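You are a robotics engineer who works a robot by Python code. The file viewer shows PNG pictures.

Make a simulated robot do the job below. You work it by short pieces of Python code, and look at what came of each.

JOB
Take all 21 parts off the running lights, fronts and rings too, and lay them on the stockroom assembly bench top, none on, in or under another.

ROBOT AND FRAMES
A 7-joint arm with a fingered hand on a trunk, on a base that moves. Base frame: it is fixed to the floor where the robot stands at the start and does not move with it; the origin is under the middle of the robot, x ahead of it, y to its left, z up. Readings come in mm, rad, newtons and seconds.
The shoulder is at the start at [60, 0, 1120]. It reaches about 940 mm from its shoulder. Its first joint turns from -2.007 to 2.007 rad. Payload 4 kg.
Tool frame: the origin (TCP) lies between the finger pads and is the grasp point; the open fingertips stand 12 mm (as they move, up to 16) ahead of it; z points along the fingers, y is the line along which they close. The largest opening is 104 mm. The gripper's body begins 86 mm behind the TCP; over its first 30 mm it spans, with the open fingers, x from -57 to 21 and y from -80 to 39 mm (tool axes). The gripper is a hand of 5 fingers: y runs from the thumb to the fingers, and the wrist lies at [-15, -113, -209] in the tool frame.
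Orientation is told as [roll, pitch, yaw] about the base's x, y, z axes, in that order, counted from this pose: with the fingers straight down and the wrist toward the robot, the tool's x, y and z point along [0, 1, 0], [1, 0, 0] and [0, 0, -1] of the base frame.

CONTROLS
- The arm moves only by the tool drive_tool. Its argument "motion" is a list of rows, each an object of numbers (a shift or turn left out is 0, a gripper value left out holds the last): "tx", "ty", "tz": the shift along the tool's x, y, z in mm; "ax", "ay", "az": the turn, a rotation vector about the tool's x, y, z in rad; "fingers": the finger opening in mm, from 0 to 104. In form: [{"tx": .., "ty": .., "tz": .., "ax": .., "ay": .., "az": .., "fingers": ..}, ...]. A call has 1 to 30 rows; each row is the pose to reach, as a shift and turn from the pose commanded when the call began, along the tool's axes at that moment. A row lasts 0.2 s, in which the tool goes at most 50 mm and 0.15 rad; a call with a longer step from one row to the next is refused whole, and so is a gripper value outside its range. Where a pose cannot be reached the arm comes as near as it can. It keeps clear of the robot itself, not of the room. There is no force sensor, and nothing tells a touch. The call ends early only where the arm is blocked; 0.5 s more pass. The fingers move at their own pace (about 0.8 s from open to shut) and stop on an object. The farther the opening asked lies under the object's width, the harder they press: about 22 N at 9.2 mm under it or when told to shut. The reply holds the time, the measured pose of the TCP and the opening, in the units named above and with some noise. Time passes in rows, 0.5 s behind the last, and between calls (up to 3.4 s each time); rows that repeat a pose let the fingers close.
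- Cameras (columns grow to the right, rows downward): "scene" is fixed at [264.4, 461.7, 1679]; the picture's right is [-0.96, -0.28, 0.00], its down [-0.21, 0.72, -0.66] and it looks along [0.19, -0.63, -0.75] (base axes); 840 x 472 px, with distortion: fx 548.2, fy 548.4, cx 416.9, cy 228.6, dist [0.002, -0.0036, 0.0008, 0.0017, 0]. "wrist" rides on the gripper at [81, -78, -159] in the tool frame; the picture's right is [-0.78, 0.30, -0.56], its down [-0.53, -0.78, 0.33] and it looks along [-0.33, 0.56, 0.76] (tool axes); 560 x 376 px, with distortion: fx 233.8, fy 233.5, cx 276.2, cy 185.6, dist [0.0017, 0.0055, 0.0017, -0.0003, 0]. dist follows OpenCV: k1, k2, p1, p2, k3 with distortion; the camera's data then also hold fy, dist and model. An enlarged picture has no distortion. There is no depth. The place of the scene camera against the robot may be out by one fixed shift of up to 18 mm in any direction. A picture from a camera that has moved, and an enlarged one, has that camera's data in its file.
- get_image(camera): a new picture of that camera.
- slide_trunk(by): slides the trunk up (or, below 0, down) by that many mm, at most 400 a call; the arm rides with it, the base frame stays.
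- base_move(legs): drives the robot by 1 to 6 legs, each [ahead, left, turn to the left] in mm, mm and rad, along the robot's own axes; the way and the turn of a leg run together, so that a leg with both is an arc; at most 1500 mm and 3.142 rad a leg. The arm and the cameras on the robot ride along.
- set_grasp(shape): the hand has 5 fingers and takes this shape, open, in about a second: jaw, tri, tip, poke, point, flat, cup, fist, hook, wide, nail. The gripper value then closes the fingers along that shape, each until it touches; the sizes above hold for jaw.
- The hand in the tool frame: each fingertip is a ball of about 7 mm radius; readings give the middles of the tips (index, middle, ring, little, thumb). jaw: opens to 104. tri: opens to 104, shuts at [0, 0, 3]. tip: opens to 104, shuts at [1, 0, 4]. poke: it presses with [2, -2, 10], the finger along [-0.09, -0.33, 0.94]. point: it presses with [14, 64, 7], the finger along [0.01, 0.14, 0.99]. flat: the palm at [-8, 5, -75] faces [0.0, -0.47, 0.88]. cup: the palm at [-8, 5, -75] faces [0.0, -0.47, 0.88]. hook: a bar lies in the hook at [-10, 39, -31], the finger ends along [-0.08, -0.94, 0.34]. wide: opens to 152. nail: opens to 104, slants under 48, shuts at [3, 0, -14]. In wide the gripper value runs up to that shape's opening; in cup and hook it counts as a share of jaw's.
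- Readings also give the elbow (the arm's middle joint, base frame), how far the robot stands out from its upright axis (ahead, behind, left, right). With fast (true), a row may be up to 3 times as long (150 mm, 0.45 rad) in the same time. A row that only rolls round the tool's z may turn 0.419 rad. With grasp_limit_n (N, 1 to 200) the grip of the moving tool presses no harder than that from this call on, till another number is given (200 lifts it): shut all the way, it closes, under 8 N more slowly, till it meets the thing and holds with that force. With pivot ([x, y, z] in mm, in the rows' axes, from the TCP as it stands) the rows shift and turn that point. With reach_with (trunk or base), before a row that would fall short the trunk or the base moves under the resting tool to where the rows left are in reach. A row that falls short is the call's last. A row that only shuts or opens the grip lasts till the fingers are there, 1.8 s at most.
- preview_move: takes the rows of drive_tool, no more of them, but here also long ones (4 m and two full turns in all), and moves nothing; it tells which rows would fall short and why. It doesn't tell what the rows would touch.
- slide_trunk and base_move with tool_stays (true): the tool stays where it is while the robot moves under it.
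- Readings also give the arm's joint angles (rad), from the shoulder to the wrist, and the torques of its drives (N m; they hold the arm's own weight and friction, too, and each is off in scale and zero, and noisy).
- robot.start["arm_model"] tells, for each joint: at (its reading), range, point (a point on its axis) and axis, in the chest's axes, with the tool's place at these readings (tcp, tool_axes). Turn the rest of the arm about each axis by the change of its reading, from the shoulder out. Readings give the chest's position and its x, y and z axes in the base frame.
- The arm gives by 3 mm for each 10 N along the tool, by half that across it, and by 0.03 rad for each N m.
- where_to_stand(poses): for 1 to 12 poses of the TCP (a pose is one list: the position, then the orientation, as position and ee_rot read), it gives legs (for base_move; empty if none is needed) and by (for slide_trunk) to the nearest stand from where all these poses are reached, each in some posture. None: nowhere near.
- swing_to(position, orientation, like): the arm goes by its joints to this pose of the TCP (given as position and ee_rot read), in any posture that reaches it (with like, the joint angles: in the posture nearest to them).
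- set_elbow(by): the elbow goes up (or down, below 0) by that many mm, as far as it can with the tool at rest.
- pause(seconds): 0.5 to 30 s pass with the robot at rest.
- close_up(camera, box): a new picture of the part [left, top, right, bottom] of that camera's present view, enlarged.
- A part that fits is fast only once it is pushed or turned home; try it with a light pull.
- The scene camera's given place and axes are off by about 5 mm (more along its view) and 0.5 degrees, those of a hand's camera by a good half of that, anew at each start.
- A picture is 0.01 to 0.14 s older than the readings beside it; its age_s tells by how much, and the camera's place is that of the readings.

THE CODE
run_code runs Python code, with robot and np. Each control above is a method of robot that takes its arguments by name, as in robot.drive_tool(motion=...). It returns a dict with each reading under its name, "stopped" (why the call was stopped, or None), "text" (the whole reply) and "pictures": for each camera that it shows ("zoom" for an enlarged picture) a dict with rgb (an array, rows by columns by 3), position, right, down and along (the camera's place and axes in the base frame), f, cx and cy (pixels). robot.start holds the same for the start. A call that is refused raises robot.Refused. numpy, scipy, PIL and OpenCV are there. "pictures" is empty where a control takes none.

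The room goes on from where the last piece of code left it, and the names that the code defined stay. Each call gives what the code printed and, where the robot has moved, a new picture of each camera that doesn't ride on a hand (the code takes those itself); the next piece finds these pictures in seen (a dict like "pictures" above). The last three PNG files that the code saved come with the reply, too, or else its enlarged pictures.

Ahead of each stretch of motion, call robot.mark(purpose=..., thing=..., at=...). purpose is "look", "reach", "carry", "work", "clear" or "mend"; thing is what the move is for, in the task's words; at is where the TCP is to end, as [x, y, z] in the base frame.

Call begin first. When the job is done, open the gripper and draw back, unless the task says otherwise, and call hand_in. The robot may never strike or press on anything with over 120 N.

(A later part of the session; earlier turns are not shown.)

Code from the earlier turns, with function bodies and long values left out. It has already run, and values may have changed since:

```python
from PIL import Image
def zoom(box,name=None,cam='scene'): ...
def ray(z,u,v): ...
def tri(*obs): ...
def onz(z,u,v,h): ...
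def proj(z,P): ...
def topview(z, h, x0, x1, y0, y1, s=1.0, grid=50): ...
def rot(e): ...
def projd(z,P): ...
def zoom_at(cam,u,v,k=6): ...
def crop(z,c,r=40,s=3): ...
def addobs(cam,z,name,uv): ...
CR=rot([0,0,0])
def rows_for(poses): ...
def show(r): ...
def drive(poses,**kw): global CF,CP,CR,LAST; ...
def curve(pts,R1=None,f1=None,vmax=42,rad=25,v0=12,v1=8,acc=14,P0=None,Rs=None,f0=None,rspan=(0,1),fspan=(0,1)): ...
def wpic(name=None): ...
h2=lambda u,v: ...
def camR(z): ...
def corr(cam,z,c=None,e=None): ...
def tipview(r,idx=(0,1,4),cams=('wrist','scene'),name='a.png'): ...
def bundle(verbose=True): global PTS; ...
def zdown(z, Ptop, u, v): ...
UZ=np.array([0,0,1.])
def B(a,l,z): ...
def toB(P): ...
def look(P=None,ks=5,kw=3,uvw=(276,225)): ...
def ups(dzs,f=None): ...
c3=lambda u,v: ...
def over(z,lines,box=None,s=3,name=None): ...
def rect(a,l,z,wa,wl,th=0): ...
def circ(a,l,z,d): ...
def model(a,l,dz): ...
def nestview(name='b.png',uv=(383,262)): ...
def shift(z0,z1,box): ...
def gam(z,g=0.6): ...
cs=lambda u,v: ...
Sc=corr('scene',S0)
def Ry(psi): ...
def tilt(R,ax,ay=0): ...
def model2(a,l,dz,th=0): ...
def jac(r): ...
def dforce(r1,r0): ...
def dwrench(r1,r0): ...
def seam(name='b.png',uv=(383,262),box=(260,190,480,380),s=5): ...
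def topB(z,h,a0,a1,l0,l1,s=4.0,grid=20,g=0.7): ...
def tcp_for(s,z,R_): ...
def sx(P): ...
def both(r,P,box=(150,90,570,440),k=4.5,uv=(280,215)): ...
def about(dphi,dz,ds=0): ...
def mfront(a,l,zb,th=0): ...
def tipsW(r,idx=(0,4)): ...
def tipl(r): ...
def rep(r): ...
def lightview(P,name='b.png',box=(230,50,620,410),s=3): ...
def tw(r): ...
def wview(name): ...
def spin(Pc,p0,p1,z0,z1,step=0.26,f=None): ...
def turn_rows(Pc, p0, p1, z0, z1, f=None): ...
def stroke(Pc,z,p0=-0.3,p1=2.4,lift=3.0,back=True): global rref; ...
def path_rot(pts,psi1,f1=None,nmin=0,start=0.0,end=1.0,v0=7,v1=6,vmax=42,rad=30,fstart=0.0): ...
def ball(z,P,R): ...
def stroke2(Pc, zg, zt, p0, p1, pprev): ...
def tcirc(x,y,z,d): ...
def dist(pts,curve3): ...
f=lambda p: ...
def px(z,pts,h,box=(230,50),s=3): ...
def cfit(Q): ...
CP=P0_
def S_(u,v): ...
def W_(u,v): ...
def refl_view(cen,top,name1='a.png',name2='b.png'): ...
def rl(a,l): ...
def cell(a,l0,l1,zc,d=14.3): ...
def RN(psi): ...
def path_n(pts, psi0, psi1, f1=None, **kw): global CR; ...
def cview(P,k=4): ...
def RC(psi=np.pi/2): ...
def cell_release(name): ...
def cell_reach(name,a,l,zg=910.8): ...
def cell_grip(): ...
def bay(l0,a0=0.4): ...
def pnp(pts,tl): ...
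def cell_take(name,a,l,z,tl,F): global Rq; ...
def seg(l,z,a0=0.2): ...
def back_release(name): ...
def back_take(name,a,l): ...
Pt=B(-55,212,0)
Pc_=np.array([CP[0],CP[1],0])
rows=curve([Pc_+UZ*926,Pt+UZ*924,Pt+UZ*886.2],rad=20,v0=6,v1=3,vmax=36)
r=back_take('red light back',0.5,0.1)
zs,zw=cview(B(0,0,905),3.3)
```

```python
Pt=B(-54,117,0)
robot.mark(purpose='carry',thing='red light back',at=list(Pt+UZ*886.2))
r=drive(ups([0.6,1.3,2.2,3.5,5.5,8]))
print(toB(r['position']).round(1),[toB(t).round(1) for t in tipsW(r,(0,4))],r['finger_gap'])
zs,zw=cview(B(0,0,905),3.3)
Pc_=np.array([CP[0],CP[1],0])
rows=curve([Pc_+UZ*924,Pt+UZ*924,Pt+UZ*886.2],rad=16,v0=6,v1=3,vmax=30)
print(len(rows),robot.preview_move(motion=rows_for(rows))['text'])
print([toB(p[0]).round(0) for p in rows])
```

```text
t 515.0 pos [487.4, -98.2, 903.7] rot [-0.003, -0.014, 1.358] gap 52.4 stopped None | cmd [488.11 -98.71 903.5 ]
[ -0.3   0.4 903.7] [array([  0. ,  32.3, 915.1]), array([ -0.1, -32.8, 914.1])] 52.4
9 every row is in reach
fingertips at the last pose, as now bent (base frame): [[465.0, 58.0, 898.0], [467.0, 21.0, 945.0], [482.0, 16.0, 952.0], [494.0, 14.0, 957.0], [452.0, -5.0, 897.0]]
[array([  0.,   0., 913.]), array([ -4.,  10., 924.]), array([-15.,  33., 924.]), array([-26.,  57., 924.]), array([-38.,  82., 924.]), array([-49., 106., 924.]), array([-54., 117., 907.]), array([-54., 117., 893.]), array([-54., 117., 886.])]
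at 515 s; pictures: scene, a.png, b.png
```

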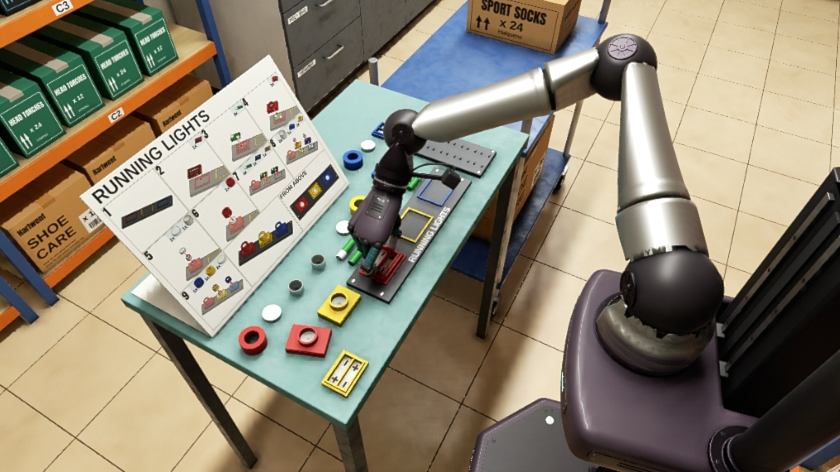

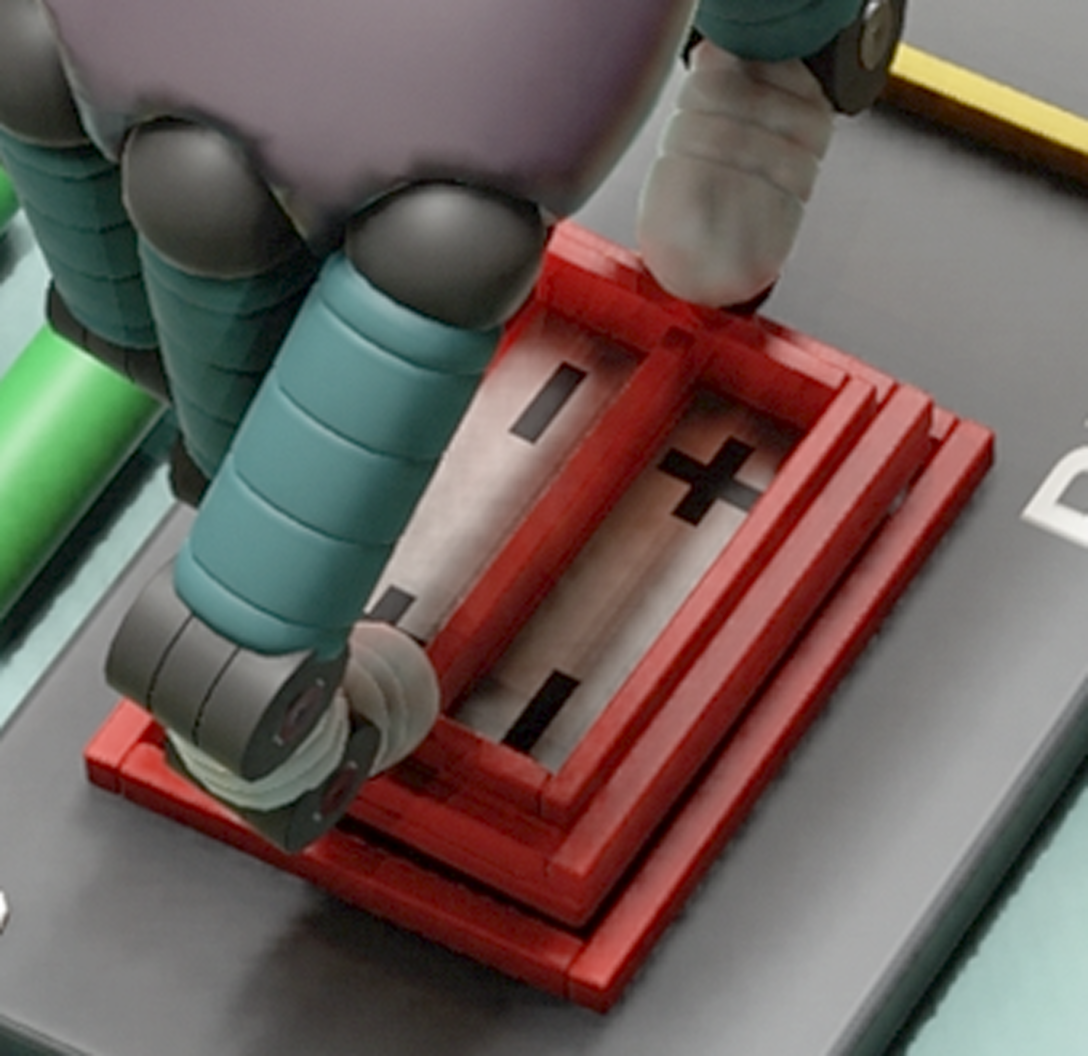

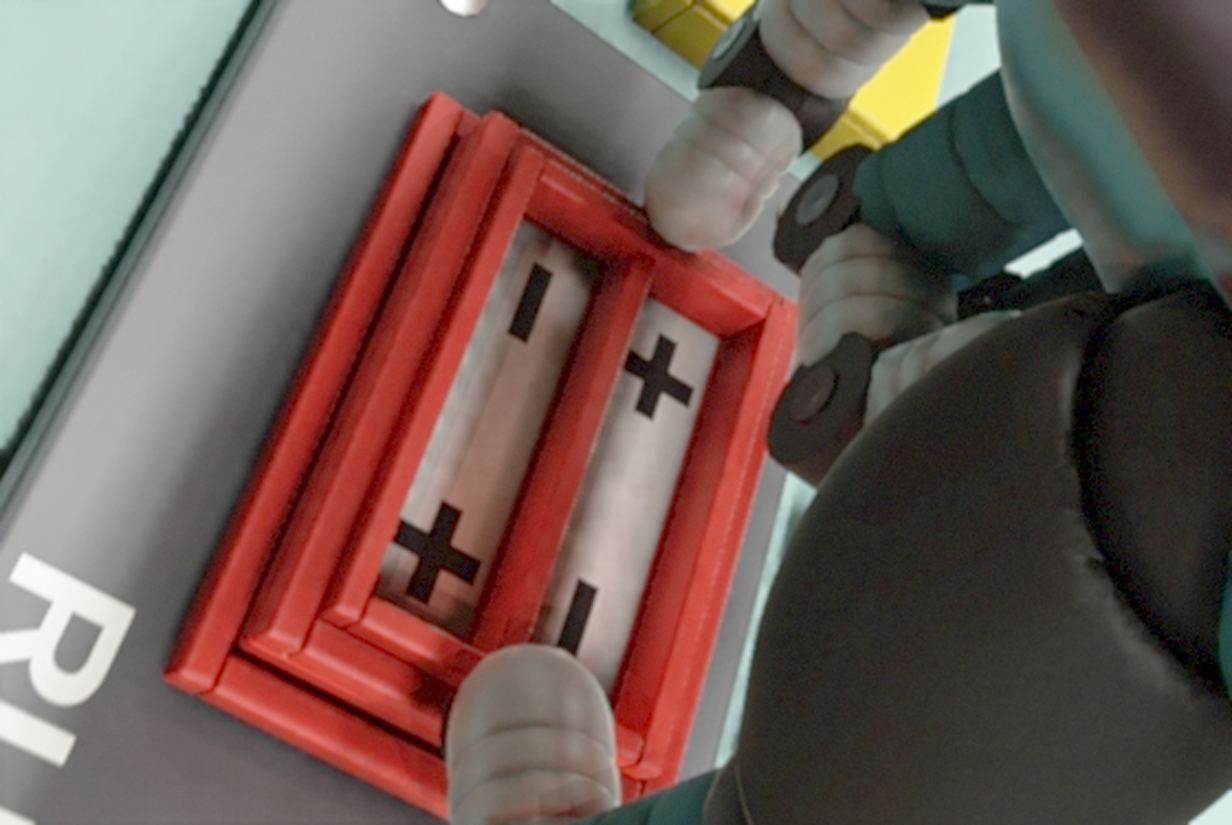

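```python
r=drive(rows,grasp_limit_n=7)
print(toB(r['position']).round(1),[toB(t).round(1) for t in tipsW(r,(0,4))],r['finger_gap'])
zs=corr('scene',zoom_at('scene',*projd(Sc,Pt+UZ*895),4));over(gam(zs,0.9),[],None,1.4,'a.png')
zw=corr('wrist',zoom_at('wrist',280,222,2.3));over(gam(zw,0.7),[],None,2,'b.png')
```

```text
t 517.2 pos [458.8, 28.4, 887.7] rot [-0.003, -0.012, 1.358] gap 52.7 stopped None | cmd [459.    26.95 886.2 ]
[-54.5 118.4 887.7] [array([-55.2, 150. , 899.2]), array([-54.9,  84.7, 899.2])] 52.7
at 517 s; pictures: scene, a.png, b.png
```

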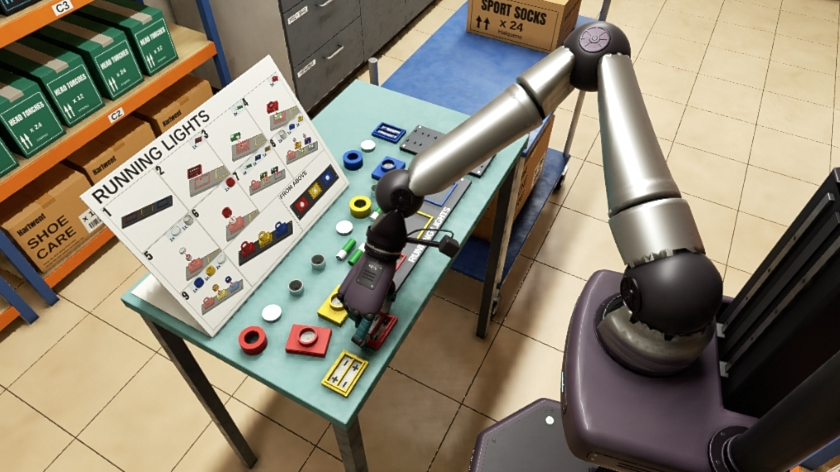

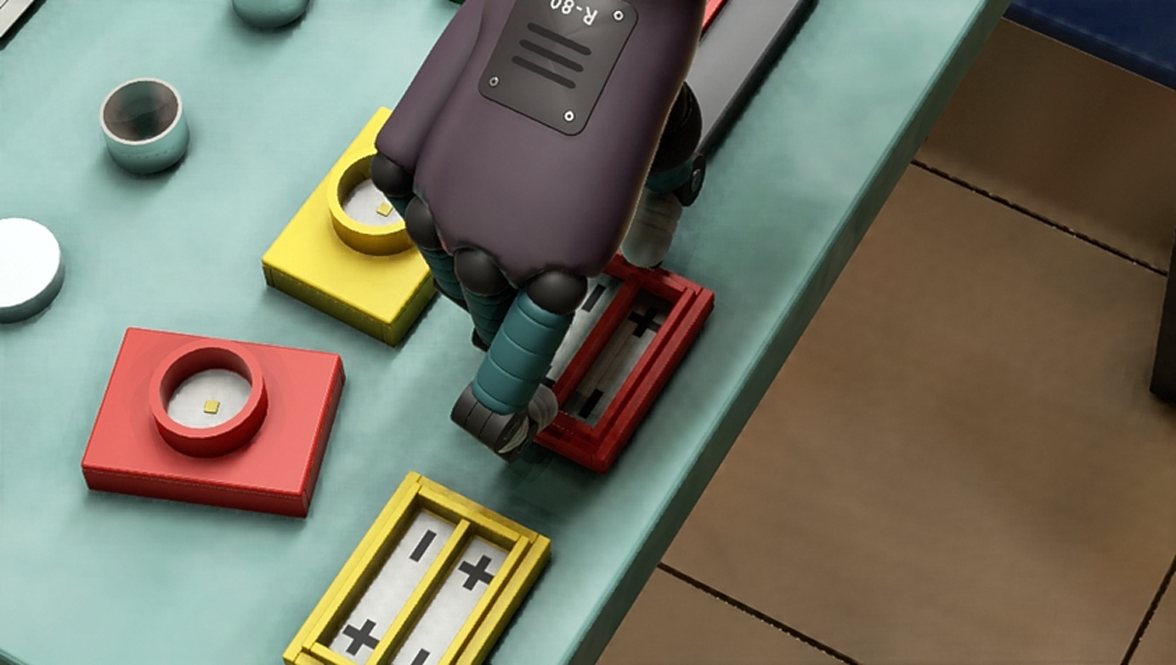

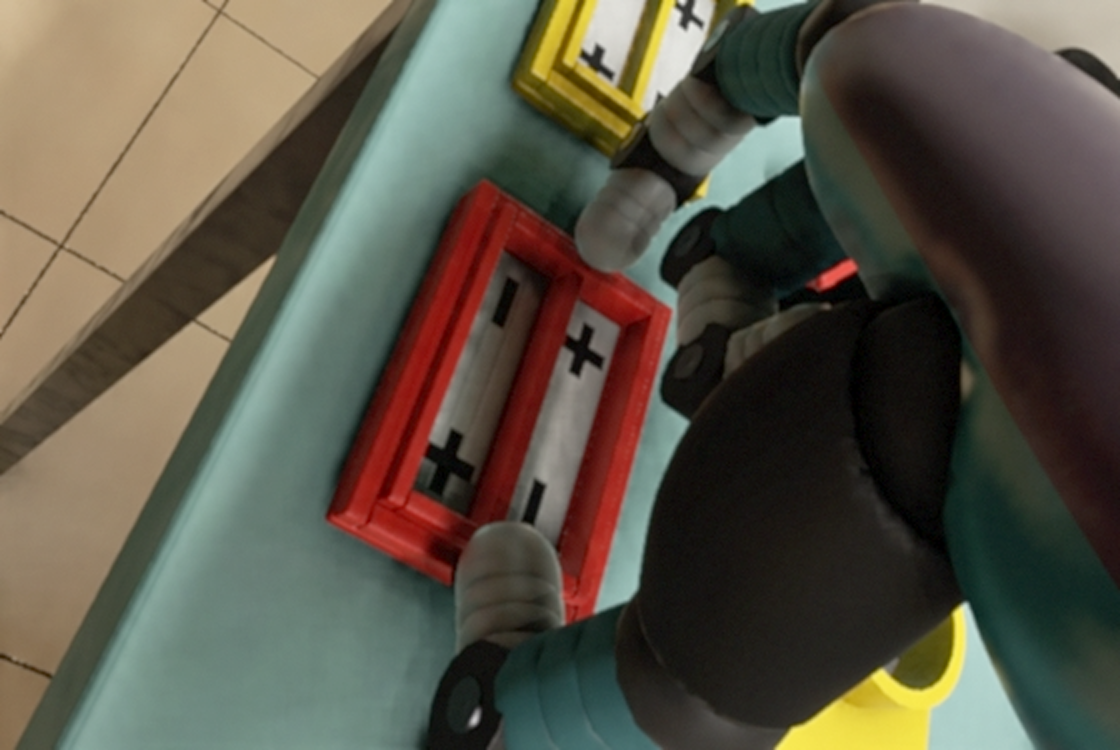

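```python
Pe=B(-135,40,1000)
robot.mark(purpose='clear',thing='red light back',at=list(Pe))
P0=CP+UZ*1.5
rows=[(CP+UZ*0.5,CR,57),(P0,CR,57)]+curve([np.array([CP[0],CP[1],955.]),Pe],None,104,rad=30,v0=6,v1=8,vmax=36,P0=P0,fspan=(0.3,1))
t=robot.preview_move(motion=rows_for(rows))['text'];print(t)
assert 'every row' in t
r=drive(rows,grasp_limit_n=200)
for nm,P,k in (('a.png',B(30,160,885),3),('b.png',B(80,-60,885),4),('c.png',B(140,-260,885),4)):
    zs=corr('scene',zoom_at('scene',*projd(Sc,P),k));over(gam(zs,0.9),[],None,1.5,nm)
```

```text
every row is in reach
fingertips at the last pose, as now bent (base frame): [[369.0, 0.0, 1012.0], [372.0, -36.0, 1059.0], [387.0, -41.0, 1065.0], [399.0, -45.0, 1071.0], [357.0, -64.0, 1012.0]]
t 520.2 pos [363.2, -30.5, 1000.3] rot [-0.003, -0.014, 1.358] gap 96.7 stopped None | cmd [ 363.81  -31.61 1000.  ]
at 524 s; pictures: scene, a.png, b.png, c.png
```

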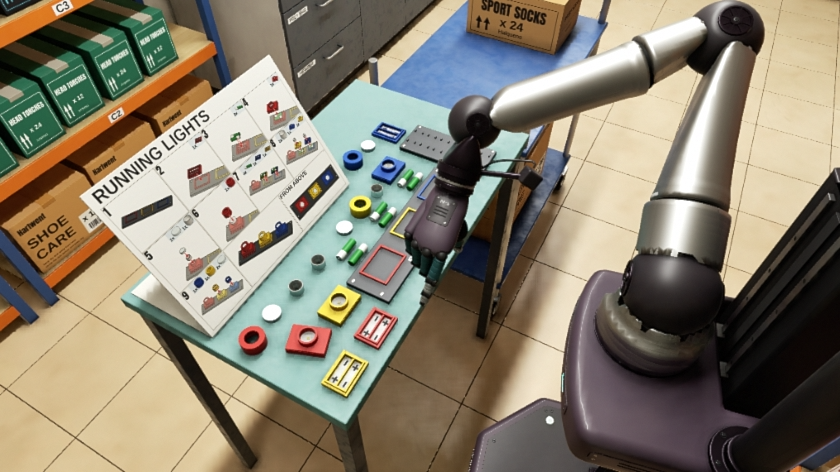

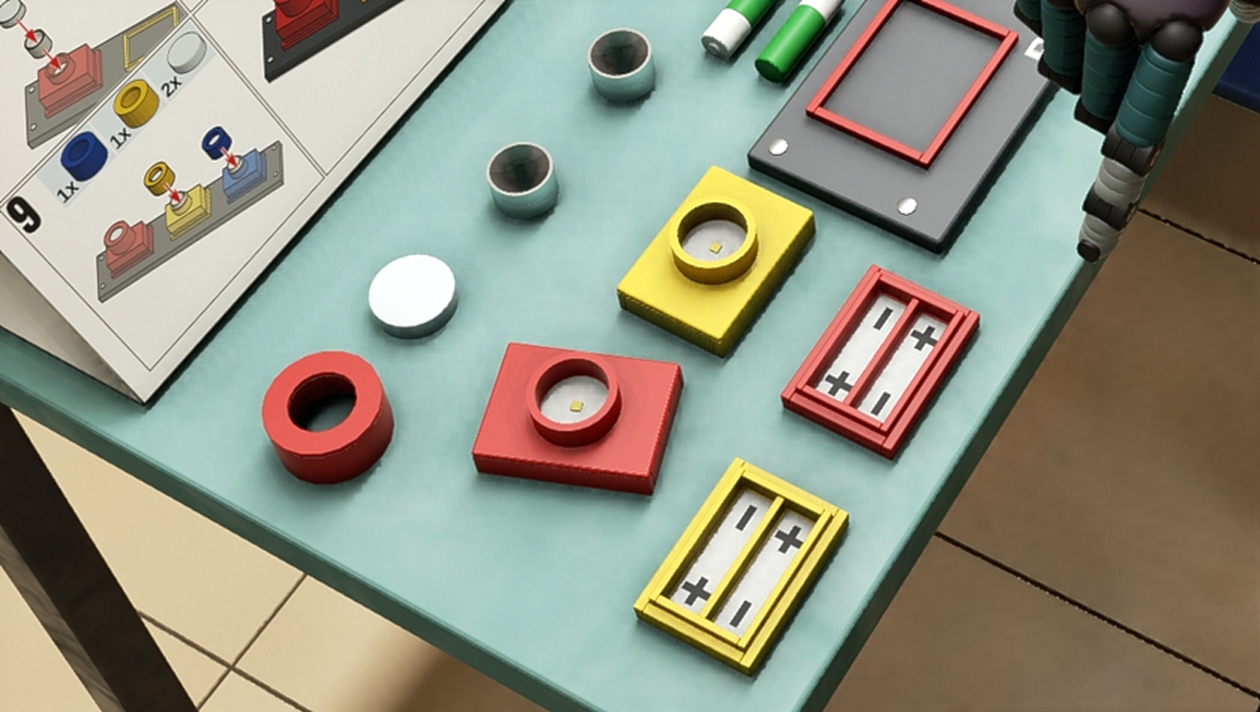

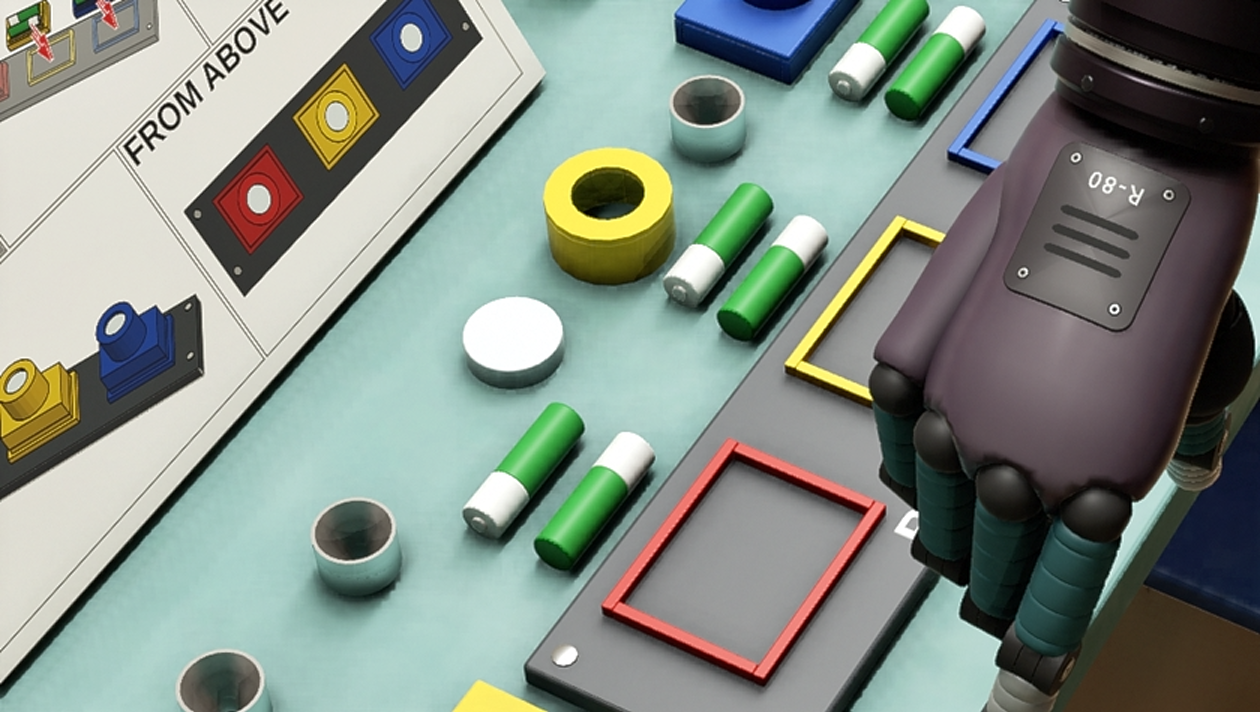

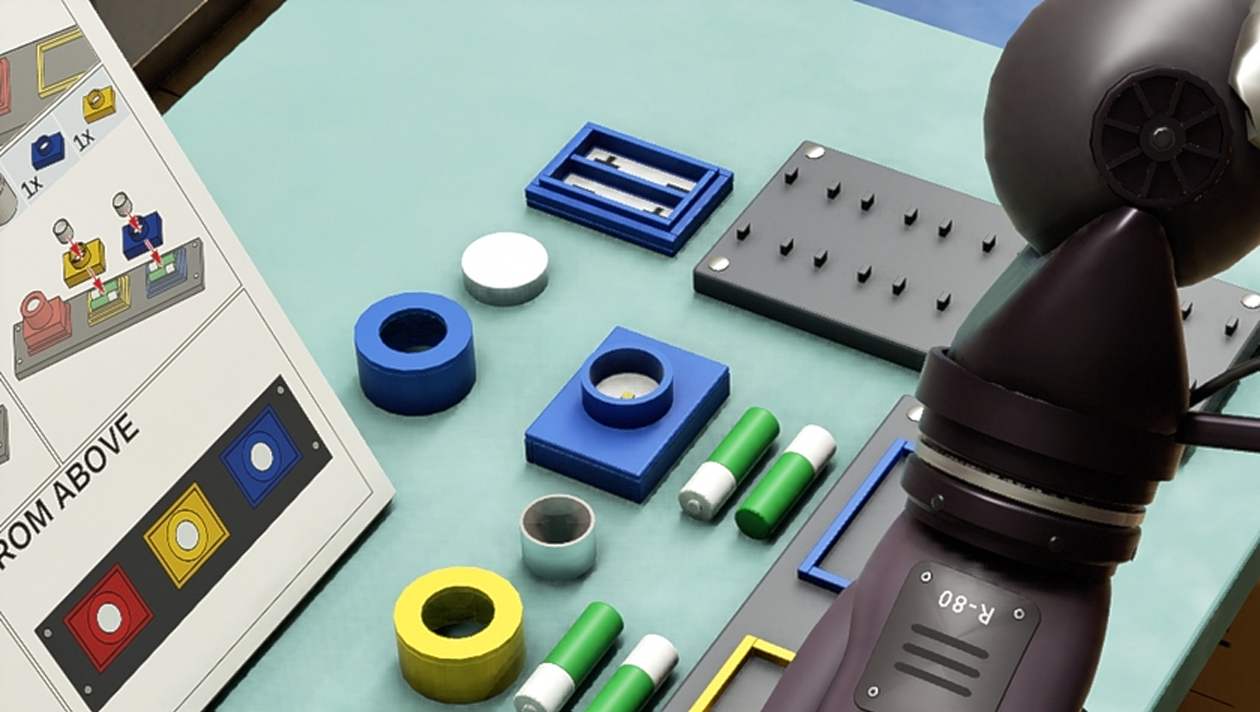

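```python
z=robot.close_up(camera='scene',box=[70,45,370,345])['pictures']['zoom']
Image.fromarray(z['rgb']).resize((z['rgb'].shape[1]*2,z['rgb'].shape[0]*2),Image.BICUBIC).save('a.png')
now=robot.get_image(camera='scene')['pictures']['scene']['rgb'];st=robot.start['pictures']['scene']['rgb']
Image.fromarray(np.vstack([st,now])).resize((1260,1416),Image.BICUBIC).save('b.png')
d=np.abs(now.astype(int)-st.astype(int)).max(2)
Image.fromarray(np.clip(d*3,0,255).astype(np.uint8)).resize((1260,708)).save('c.png')
```

```text
at 528 s; pictures: a.png, b.png, c.png
```

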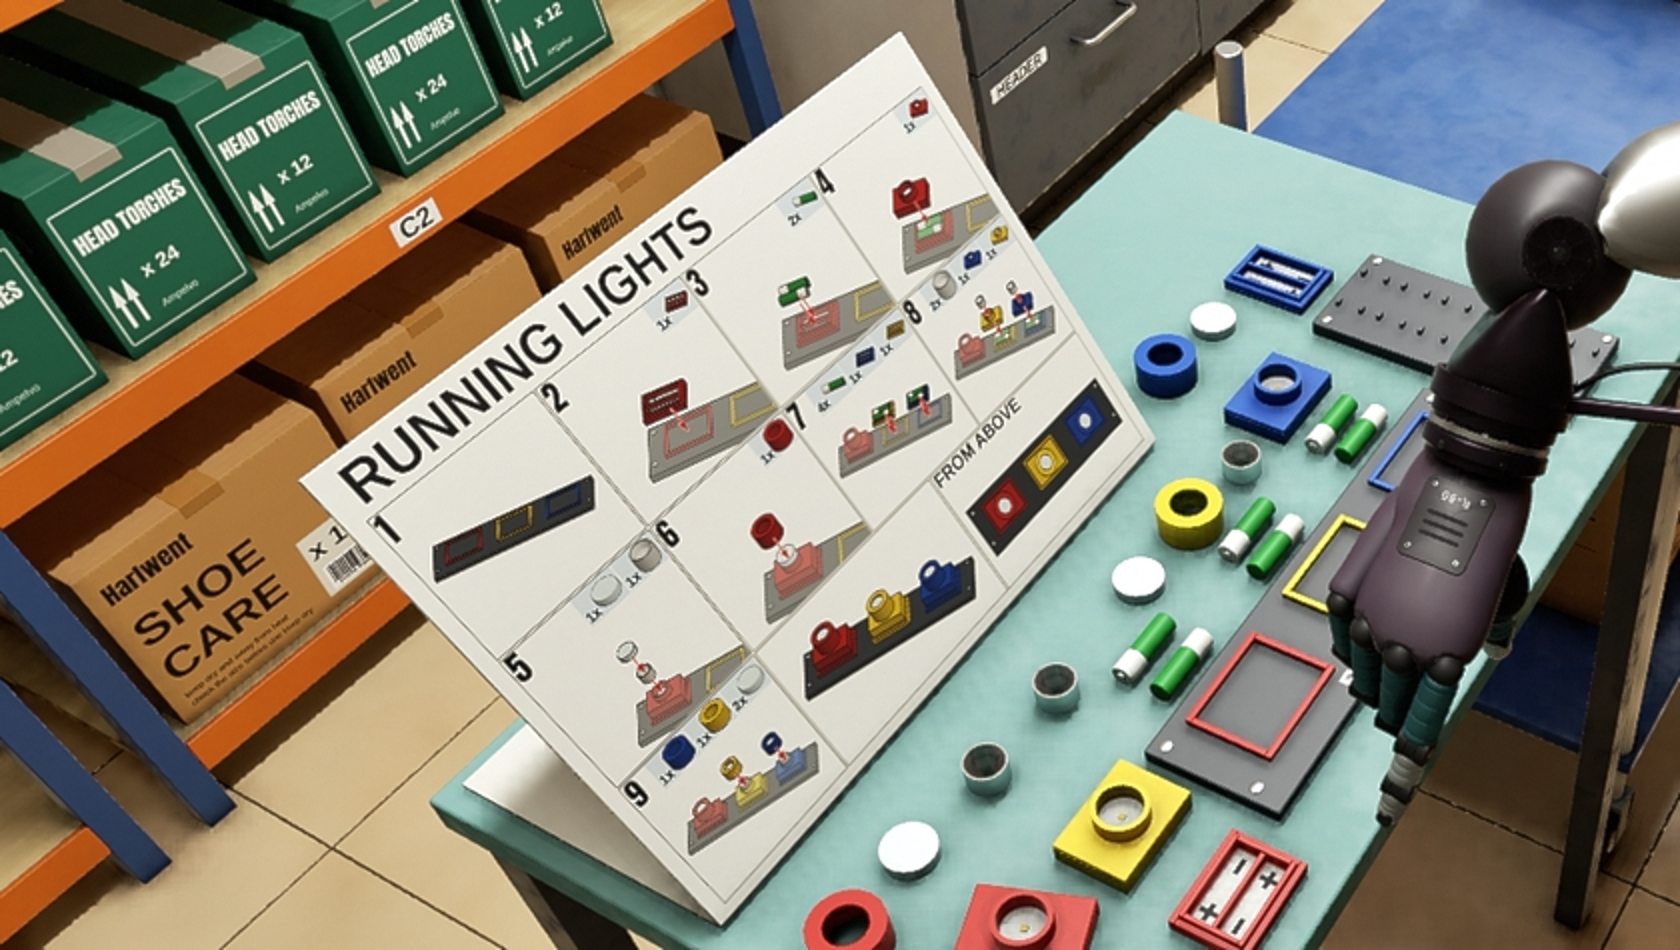

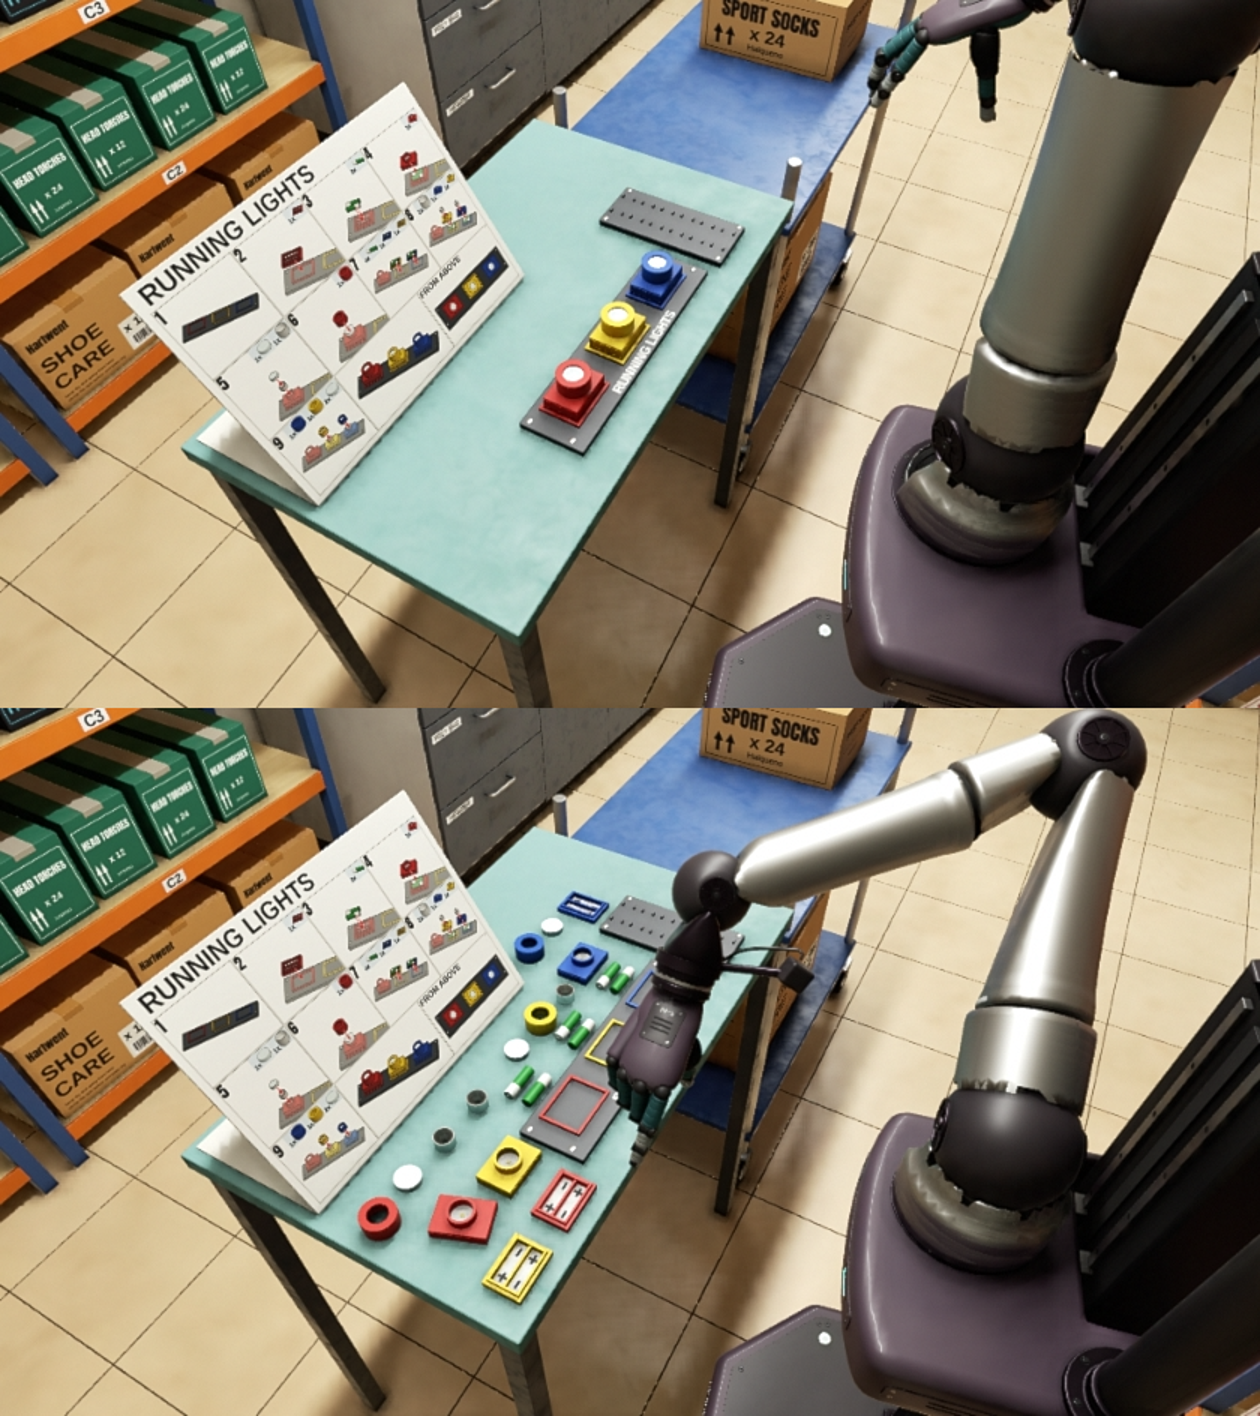

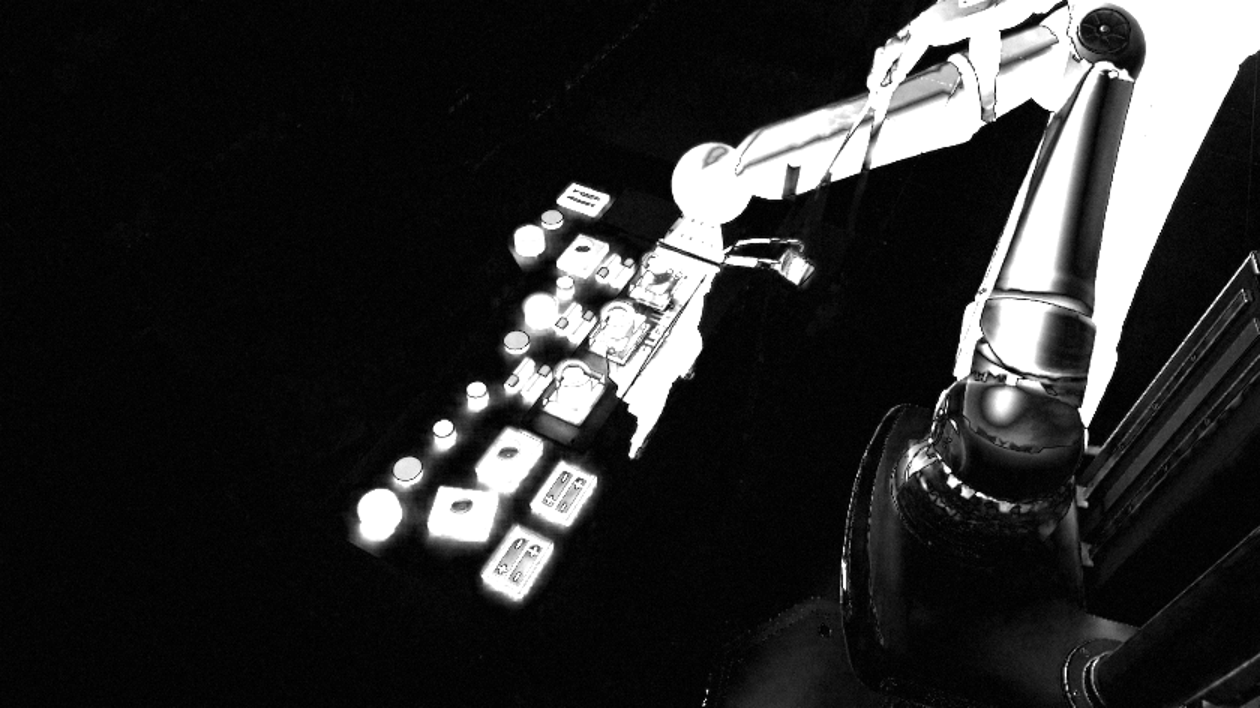

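Request:
hand_in()

```text
Handed in.
```

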